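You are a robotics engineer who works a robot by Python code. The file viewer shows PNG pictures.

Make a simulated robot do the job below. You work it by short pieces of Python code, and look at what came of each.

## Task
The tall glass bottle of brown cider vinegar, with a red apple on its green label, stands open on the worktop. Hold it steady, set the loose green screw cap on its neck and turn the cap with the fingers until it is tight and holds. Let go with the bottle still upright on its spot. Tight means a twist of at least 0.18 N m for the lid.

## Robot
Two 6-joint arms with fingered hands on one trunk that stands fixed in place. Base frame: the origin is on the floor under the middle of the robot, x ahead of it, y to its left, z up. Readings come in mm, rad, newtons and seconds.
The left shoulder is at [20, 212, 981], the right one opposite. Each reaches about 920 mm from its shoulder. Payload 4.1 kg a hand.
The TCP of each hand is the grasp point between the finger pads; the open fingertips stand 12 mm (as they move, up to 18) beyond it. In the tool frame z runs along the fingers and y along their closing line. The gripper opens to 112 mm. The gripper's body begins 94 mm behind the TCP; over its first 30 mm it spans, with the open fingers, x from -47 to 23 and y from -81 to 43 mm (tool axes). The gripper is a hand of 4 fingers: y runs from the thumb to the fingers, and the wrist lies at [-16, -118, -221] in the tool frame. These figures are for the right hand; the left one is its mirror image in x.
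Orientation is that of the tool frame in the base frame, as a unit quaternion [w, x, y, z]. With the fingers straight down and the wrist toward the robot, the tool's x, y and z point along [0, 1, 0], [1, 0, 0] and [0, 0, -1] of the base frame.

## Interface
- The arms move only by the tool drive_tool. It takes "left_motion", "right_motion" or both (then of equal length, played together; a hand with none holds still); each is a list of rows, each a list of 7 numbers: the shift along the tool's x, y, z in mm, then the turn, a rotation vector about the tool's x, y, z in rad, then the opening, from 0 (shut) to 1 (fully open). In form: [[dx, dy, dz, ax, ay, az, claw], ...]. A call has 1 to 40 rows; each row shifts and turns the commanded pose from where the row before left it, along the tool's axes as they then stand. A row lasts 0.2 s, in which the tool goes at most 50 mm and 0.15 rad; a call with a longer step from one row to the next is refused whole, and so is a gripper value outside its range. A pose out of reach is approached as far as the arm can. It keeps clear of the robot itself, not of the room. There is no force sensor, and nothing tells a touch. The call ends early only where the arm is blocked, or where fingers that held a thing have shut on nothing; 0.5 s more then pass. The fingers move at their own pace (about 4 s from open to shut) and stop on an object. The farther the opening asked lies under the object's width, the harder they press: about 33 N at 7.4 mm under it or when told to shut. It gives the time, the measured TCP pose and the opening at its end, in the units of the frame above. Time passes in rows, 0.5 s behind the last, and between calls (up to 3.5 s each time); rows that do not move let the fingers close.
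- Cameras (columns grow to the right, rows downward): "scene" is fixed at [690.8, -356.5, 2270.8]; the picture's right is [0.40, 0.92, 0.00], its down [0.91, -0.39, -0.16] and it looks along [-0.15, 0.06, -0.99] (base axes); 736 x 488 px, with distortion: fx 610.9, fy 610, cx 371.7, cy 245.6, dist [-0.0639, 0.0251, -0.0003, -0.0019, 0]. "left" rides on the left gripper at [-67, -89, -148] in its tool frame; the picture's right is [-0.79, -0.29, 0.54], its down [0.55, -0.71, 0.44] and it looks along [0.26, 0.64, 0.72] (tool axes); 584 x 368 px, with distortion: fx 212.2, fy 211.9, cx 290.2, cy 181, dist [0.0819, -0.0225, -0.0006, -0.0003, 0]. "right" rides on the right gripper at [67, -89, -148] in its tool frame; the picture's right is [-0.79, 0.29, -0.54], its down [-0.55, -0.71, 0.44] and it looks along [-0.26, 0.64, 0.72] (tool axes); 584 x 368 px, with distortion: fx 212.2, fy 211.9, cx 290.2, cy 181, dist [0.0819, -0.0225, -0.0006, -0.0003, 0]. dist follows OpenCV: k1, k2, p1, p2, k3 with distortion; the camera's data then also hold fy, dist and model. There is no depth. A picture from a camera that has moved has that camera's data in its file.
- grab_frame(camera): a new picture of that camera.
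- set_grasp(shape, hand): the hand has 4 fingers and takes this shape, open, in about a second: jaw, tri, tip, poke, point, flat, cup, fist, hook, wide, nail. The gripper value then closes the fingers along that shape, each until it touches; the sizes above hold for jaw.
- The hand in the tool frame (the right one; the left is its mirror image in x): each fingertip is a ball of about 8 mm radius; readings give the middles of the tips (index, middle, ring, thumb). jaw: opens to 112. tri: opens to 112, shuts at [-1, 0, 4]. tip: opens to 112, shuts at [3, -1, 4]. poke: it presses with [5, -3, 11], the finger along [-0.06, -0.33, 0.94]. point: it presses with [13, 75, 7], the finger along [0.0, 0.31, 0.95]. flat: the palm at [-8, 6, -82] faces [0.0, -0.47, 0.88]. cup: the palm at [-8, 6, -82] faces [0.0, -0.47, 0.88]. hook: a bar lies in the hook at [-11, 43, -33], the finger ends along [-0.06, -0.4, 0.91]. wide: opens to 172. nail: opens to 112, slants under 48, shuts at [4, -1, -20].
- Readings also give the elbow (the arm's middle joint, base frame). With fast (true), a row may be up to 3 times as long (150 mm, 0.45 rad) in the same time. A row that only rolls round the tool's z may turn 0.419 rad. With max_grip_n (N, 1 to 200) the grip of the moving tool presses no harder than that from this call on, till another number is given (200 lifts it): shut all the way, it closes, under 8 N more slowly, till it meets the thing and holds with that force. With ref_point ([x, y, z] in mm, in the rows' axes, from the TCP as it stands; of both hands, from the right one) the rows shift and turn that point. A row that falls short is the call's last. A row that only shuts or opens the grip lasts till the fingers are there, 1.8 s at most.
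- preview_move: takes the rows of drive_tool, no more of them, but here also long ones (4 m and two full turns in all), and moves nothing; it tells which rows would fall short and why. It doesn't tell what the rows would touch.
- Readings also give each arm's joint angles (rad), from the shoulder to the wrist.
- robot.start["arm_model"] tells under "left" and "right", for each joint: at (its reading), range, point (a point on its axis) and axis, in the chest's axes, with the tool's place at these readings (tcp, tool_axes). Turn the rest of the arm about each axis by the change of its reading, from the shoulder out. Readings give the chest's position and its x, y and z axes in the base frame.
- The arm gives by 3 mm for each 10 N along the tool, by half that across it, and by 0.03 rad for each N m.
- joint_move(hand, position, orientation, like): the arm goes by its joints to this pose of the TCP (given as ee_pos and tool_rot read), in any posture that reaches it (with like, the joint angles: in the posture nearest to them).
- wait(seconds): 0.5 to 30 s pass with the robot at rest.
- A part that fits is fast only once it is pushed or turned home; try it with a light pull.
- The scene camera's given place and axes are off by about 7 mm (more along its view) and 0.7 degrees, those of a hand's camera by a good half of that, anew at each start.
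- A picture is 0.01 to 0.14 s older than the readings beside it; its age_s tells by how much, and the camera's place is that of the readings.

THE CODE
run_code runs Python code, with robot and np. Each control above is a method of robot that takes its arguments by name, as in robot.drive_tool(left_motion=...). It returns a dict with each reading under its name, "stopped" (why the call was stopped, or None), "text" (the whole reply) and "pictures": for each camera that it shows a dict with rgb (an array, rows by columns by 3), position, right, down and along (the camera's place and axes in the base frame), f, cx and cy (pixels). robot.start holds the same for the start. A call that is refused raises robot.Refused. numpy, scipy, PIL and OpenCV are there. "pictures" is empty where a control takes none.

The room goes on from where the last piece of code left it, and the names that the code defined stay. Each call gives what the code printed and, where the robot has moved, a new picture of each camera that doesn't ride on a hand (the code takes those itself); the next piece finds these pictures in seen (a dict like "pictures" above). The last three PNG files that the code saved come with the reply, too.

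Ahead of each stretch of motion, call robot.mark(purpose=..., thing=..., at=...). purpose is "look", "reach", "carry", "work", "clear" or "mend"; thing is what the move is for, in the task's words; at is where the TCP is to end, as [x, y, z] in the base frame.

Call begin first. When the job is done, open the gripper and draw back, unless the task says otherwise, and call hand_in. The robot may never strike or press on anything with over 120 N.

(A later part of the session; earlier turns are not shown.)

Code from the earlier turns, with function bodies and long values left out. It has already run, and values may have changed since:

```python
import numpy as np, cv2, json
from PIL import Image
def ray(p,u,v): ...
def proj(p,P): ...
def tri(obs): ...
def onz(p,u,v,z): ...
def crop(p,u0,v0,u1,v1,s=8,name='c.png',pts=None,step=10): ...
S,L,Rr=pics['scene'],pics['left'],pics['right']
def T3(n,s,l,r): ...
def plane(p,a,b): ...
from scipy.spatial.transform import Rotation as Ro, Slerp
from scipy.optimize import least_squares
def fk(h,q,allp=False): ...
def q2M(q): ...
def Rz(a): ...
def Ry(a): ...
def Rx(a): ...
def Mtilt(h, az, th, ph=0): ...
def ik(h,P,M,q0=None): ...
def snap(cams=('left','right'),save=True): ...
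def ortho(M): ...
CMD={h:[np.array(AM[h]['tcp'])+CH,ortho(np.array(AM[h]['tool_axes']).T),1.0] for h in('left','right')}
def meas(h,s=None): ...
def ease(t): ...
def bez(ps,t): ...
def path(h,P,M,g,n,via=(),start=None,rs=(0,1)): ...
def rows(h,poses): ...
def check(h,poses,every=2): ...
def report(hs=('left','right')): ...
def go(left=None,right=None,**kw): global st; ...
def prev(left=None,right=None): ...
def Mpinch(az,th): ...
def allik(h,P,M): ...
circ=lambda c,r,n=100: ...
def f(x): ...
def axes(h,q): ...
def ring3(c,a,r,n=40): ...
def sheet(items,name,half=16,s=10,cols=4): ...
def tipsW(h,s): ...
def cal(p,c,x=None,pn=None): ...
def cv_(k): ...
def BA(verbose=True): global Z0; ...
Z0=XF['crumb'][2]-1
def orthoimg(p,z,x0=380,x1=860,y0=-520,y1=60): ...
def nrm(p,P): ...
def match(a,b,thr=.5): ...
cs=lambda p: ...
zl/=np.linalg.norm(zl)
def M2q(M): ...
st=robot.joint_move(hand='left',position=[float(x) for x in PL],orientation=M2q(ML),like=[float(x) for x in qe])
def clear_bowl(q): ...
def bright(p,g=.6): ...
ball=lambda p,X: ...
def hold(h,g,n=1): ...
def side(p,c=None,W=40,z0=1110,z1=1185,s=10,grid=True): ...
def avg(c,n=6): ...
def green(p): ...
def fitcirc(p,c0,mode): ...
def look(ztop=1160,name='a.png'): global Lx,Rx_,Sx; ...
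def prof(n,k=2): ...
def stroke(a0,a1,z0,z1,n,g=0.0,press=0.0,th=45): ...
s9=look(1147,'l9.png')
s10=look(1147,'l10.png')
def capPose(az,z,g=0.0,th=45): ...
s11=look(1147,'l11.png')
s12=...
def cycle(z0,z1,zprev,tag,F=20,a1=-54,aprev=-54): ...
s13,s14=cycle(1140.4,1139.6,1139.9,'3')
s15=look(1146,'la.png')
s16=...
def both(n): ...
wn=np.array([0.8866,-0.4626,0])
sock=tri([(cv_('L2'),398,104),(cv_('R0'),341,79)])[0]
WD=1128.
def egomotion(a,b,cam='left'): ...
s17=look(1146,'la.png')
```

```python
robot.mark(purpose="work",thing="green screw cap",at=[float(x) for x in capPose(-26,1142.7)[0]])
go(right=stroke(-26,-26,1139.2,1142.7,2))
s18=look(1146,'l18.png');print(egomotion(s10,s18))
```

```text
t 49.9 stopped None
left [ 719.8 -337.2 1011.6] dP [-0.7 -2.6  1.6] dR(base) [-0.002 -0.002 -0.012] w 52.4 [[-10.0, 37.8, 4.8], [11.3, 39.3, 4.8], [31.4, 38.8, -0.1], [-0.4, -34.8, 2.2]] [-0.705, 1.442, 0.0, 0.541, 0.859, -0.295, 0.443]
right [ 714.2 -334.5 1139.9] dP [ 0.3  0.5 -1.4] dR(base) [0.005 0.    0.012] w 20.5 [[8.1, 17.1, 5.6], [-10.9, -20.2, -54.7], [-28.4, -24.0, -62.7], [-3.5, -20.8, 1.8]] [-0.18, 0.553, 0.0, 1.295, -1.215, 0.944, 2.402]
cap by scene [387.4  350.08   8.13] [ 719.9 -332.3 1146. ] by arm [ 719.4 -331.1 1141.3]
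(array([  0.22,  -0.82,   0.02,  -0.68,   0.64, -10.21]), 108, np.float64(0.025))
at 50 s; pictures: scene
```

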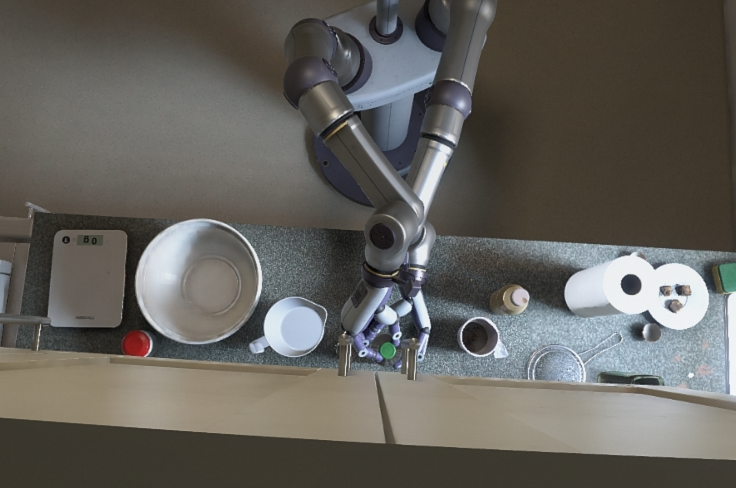

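View /workdir/runs/start0/l18.png

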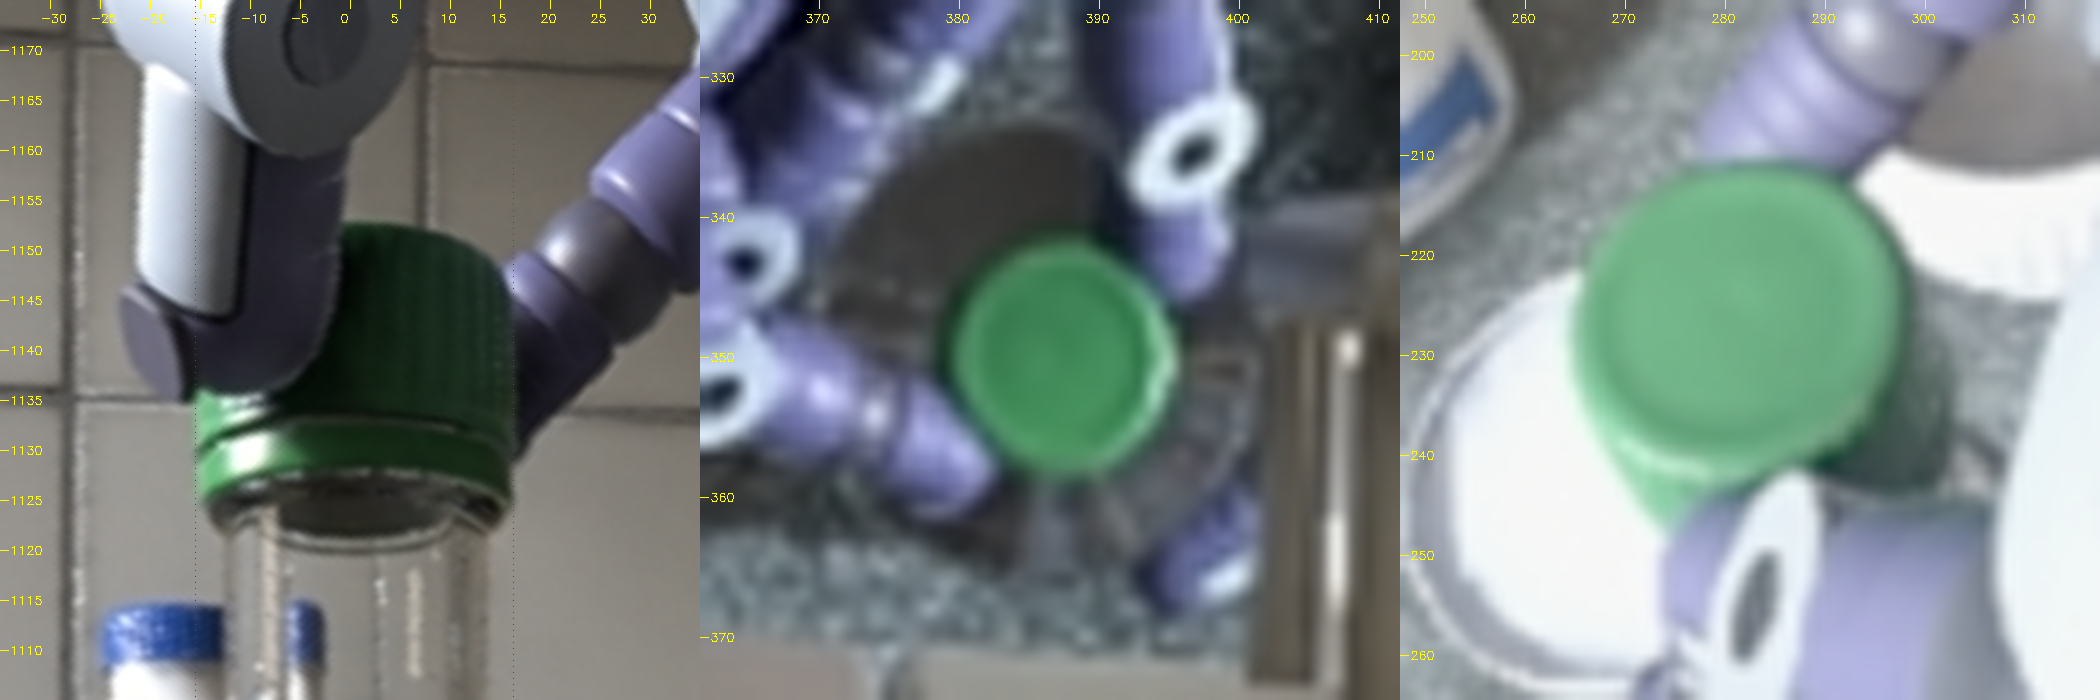

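```python
P0,M0,_=CMD['right'];PE=np.array([560,-380,1215.])
pr=hold('right',0.42)+path('right',PE,Mpinch(-15,38),1.0,12,via=[P0-60*M0[:,2]],start=[P0,M0,0.42],rs=(.25,1))
check('right',pr,3);prev(right=pr)
robot.mark(purpose="clear",thing="green screw cap",at=[float(x) for x in PE])
go(right=pr)
s19=look(1146,'la.png');print(egomotion(s10,s19))
Image.open('la.png').save('m6.png')
P0,M0,_=CMD['left'];PEL=np.array([632,-200,1065.])
pl=hold('left',0.8)+path('left',PEL,M0,1.0,11,via=[P0-zl*85+[0,0,25]],start=[P0,M0,0.8])
check('left',pl,2);prev(left=pl)
```

```text
right 0 [ 714. -335. 1141.] [-0.18  0.56  1.29 -1.22  0.96  2.41] 0.0 el [ 243. -275. 1274.] wr [ 538. -250. 1300.]
right 3 [ 699. -338. 1154.] [-0.19  0.51  1.33 -1.21  0.97  2.4 ] 0.0 el [ 229. -279. 1284.] wr [ 524. -253. 1313.]
right 6 [ 655. -351. 1181.] [-0.2   0.37  1.43 -1.15  0.96  2.27] 0.0 el [ 185. -296. 1306.] wr [ 478. -275. 1344.]
right 9 [ 594. -369. 1205.] [-0.18  0.19  1.53 -1.03  0.94  2.02] 0.0 el [ 126. -316. 1324.] wr [ 418. -313. 1376.]
right 12 [ 560. -380. 1215.] [-0.17  0.11  1.56 -0.95  0.94  1.87] 0.0 el [  96. -325. 1329.] wr [ 386. -334. 1390.]
max step 23.461158893806246 0.0483558157859714
every row is in reach
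right fingertips at the last pose, as now bent (base frame): [[575.0, -394.0, 1214.0], [515.0, -379.0, 1253.0], [496.0, -382.0, 1250.0], [552.0, -361.0, 1213.0]]
t 53.8 stopped None
left [ 719.8 -336.9 1011.5] dP [-0.7 -2.3  1.5] dR(base) [ 0.    -0.002 -0.002] w 52.6 [[-10.0, 37.8, 4.8], [11.3, 39.3, 4.8], [31.4, 38.8, -0.1], [-0.4, -34.8, 2.2]] [-0.709, 1.442, 0.0, 0.543, 0.871, -0.307, 0.431]
right [ 560.9 -381.4 1214.1] dP [ 0.9 -1.4 -0.9] dR(base) [-0.004 -0.003  0.003] w 104.3 [[11.9, 61.9, 4.0], [-10.8, -16.4, -34.8], [-27.2, -22.3, -45.6], [-0.5, -63.4, 2.3]] [-0.168, 0.112, 0.0, 1.555, -0.955, 0.939, 1.862]
cap by scene [387.6  349.78   8.16] [ 719.5 -331.7 1146. ] by arm [ 565.2 -376.7 1214.7]
(array([ 0.08, -0.4 , -0.02,  0.47, -0.84, -0.44]), 108, np.float64(0.017))
left 0 [ 721. -335. 1010.] [-0.71  1.44  0.54  0.88 -0.31  0.42] 0.0 el [ 304.  -12. 1075.] wr [ 522. -180. 1005.]
left 2 [ 714. -321. 1014.] [-0.71  1.37  0.72  0.68 -0.39  0.63] 0.0 el [ 301.   -3. 1101.] wr [ 516. -166. 1010.]
left 4 [ 698. -290. 1025.] [-0.71  1.23  1.02  0.49 -0.52  0.84] 0.0 el [ 295.   21. 1147.] wr [ 500. -135. 1021.]
left 6 [ 675. -253. 1040.] [-0.7   1.09  1.29  0.39 -0.64  0.96] 0.0 el [ 285.   50. 1189.] wr [ 477.  -98. 1035.]
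left 8 [ 651. -221. 1054.] [-0.7   0.97  1.5   0.35 -0.72  1.01] 0.0 el [ 272.   75. 1221.] wr [ 453.  -67. 1049.]
left 10 [ 635. -203. 1064.] [-0.7   0.9   1.61  0.33 -0.76  1.03] 0.0 el [ 262.   91. 1240.] wr [ 436.  -48. 1059.]
left 11 [ 632. -200. 1065.] [-0.7   0.89  1.63  0.33 -0.76  1.03] 0.0 el [ 260.   94. 1242.] wr [ 434.  -45. 1060.]
max step 23.151533864927732 0.0
every row is in reach
left fingertips at the last pose, as now bent (base frame): [[669.0, -190.0, 1075.0], [669.0, -188.0, 1054.0], [667.0, -183.0, 1033.0], [601.0, -217.0, 1065.0]]
at 56 s; pictures: scene
```

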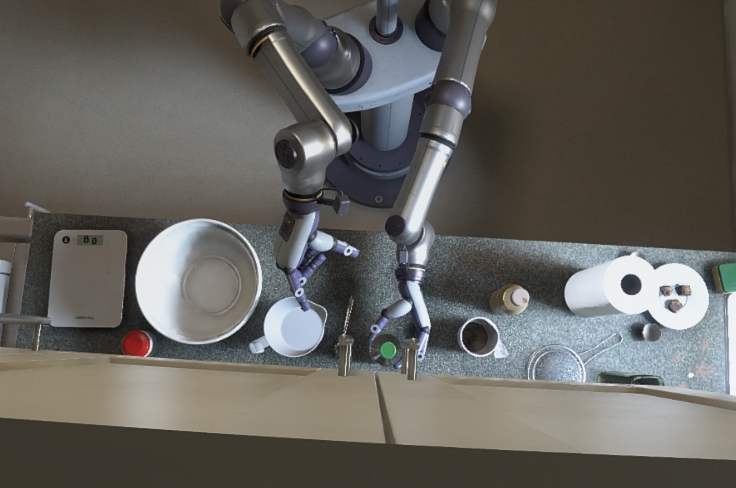

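View /workdir/runs/start0/m6.png

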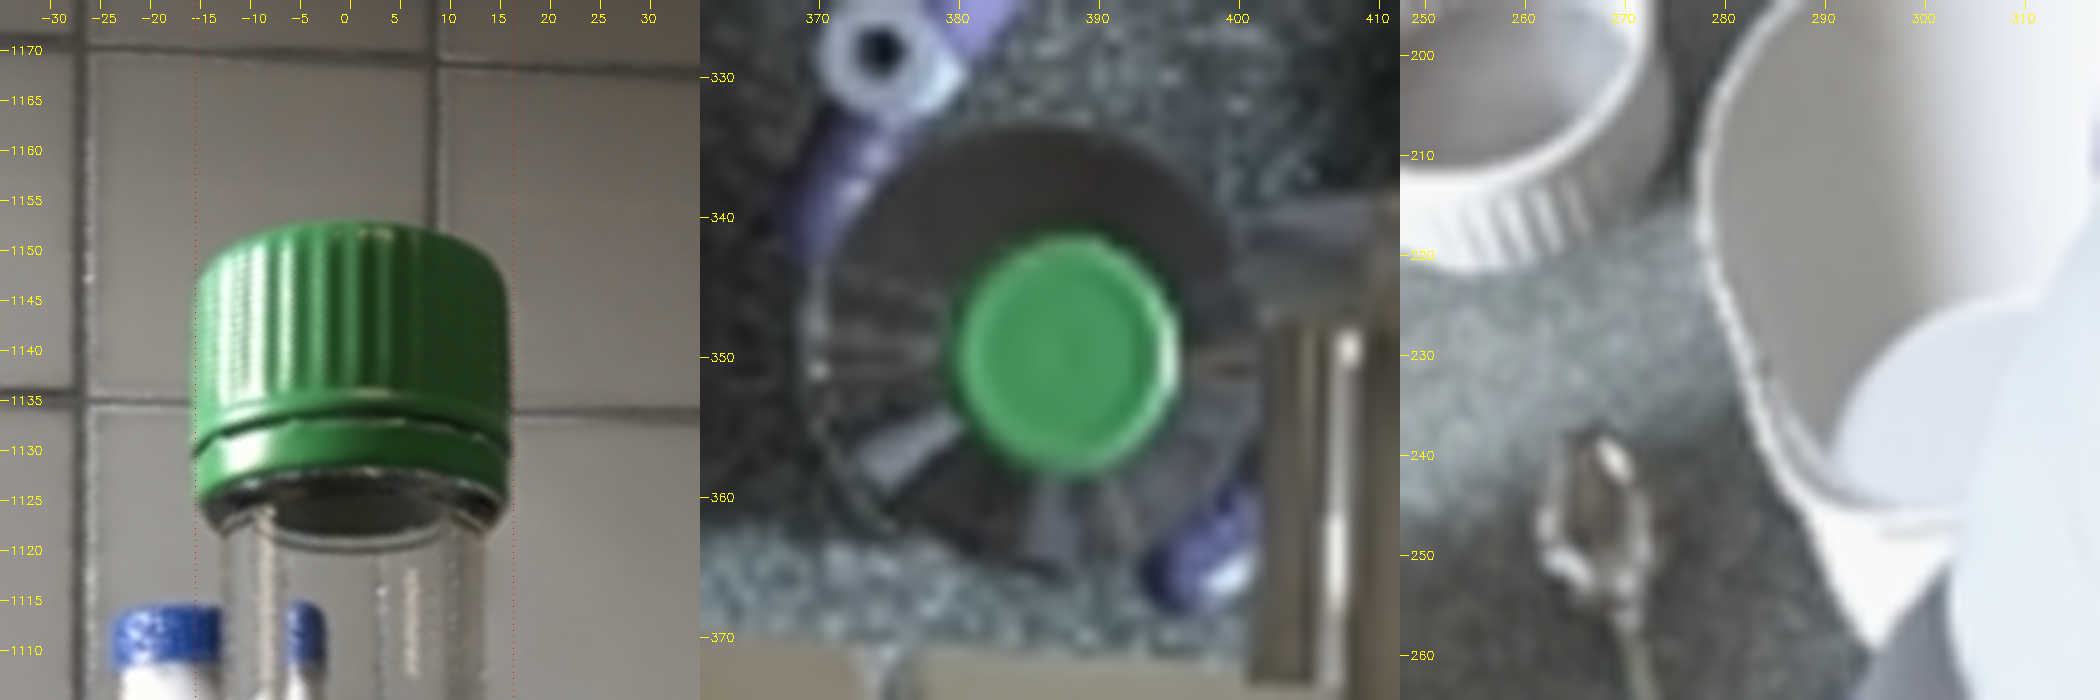

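```python
robot.mark(purpose="clear",thing="vinegar bottle",at=[float(x) for x in PEL])
go(left=pl)
s20=snap(('scene','left','right'),save=False)
Sf=cal(s20['scene'],'scene');cc=fitcirc(Sf,(387.6,350),'edge');print(onz(Sf,*cc[:2],1146))
Image.fromarray(np.hstack([S['rgb'],s20['scene']['rgb']])).save('cmp.png')
Image.fromarray(np.hstack([s20['left']['rgb'],s20['right']['rgb']])).resize((2044,644),Image.LANCZOS).save('hands.png')
```

```text
t 59.6 stopped None
left [ 632.7 -199.3 1063.8] dP [ 0.7  0.7 -1.2] dR(base) [-0.001  0.001 -0.001] w 109.9 [[-11.8, 62.3, 4.2], [10.7, 64.1, 5.1], [33.2, 64.0, 0.6], [0.4, -64.4, 2.3]] [-0.696, 0.895, 0.0, 1.628, 0.326, -0.766, 1.038]
right [ 560.7 -381.4 1214.3] dP [ 0.7 -1.4 -0.7] dR(base) [-0.004 -0.001  0.004] w 104.3 [[11.9, 61.9, 4.0], [-10.8, -16.4, -34.8], [-27.2, -22.3, -45.6], [-0.5, -63.4, 2.3]] [-0.168, 0.112, 0.0, 1.553, -0.953, 0.939, 1.861]
[ 719.696 -332.074 1146.   ]
at 60 s; pictures: scene, cmp.png
```

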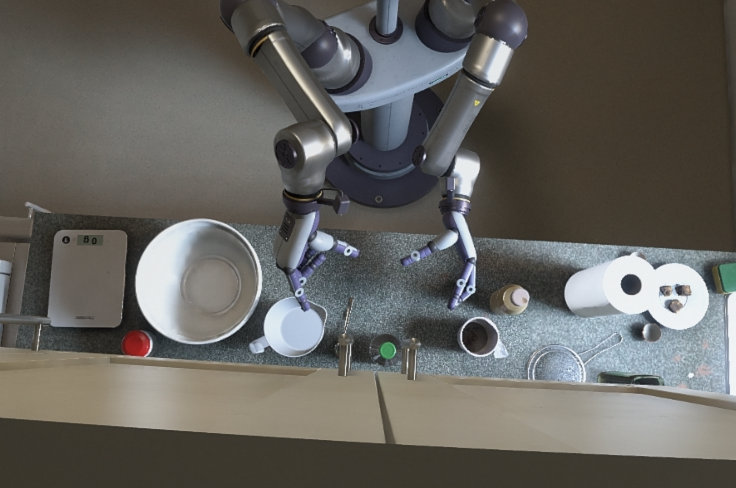

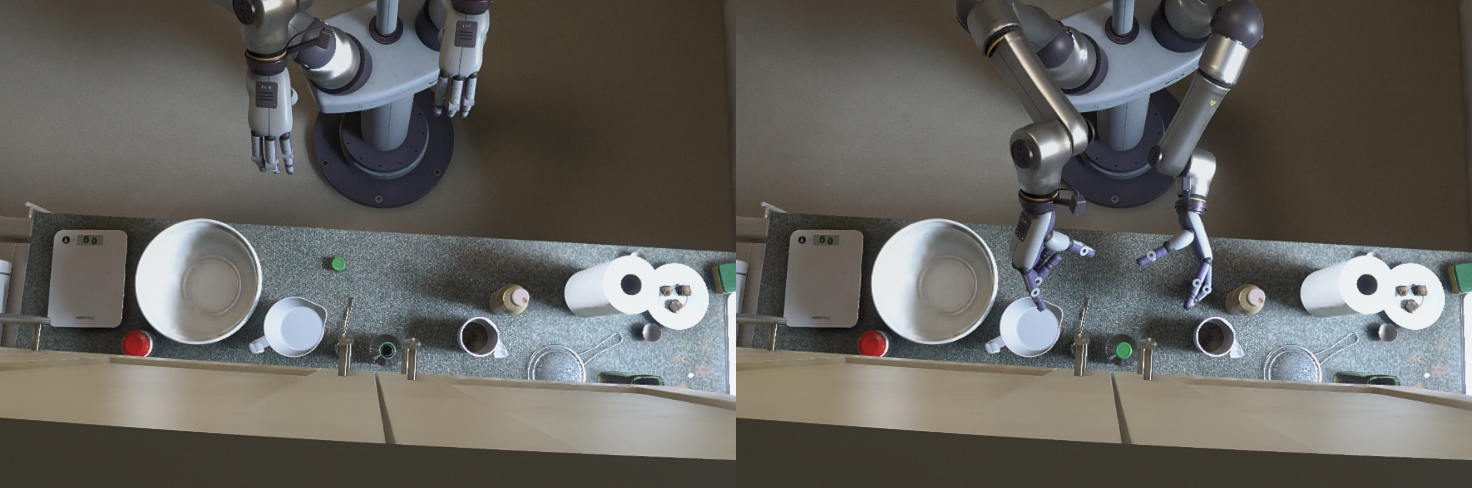

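View /workdir/runs/start0/hands.png

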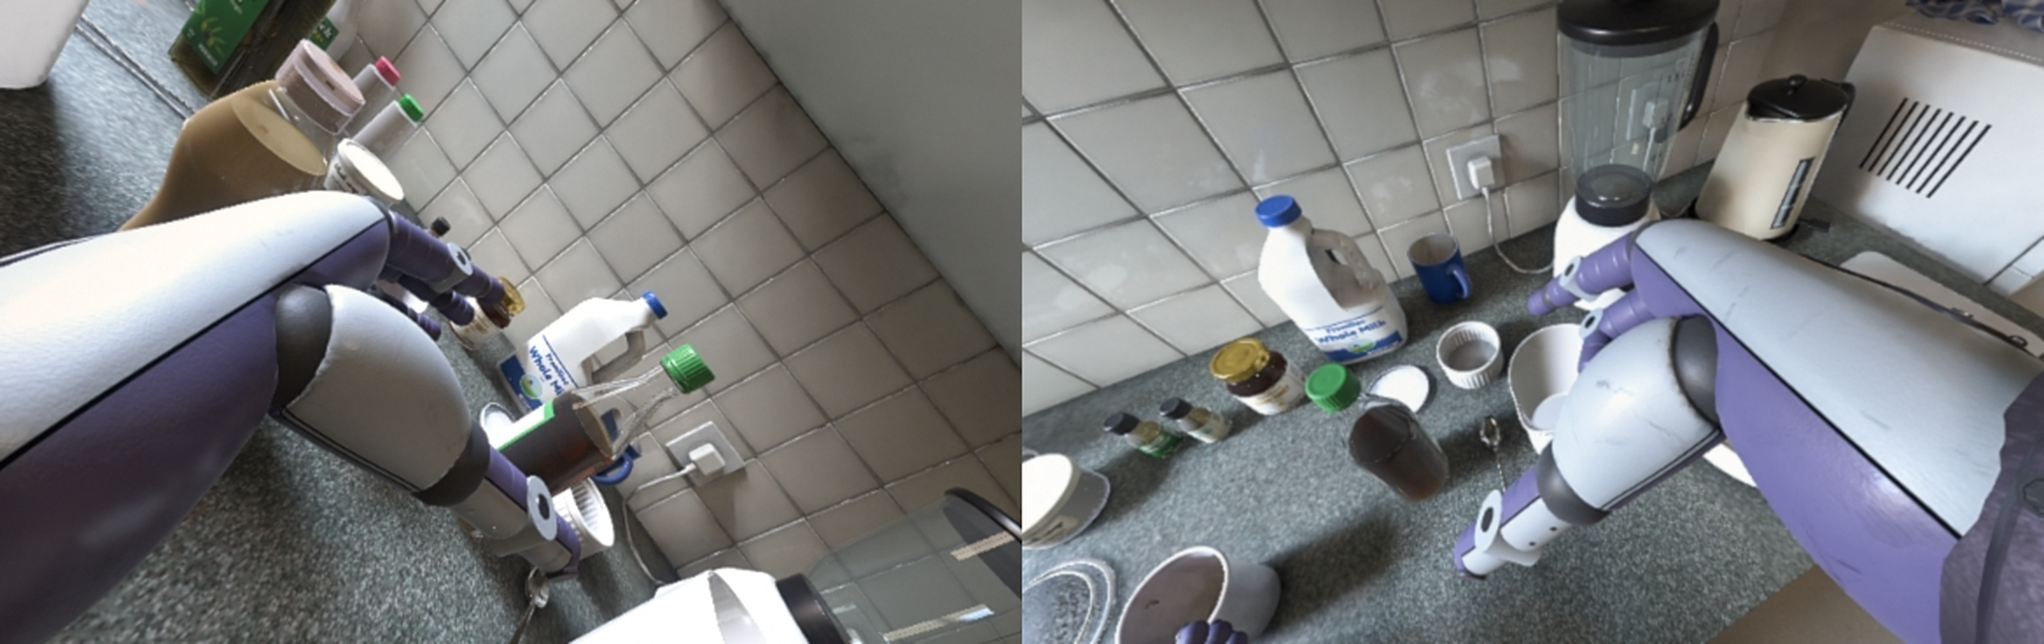

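Request:
hand_in()

```text
Handed in.
```

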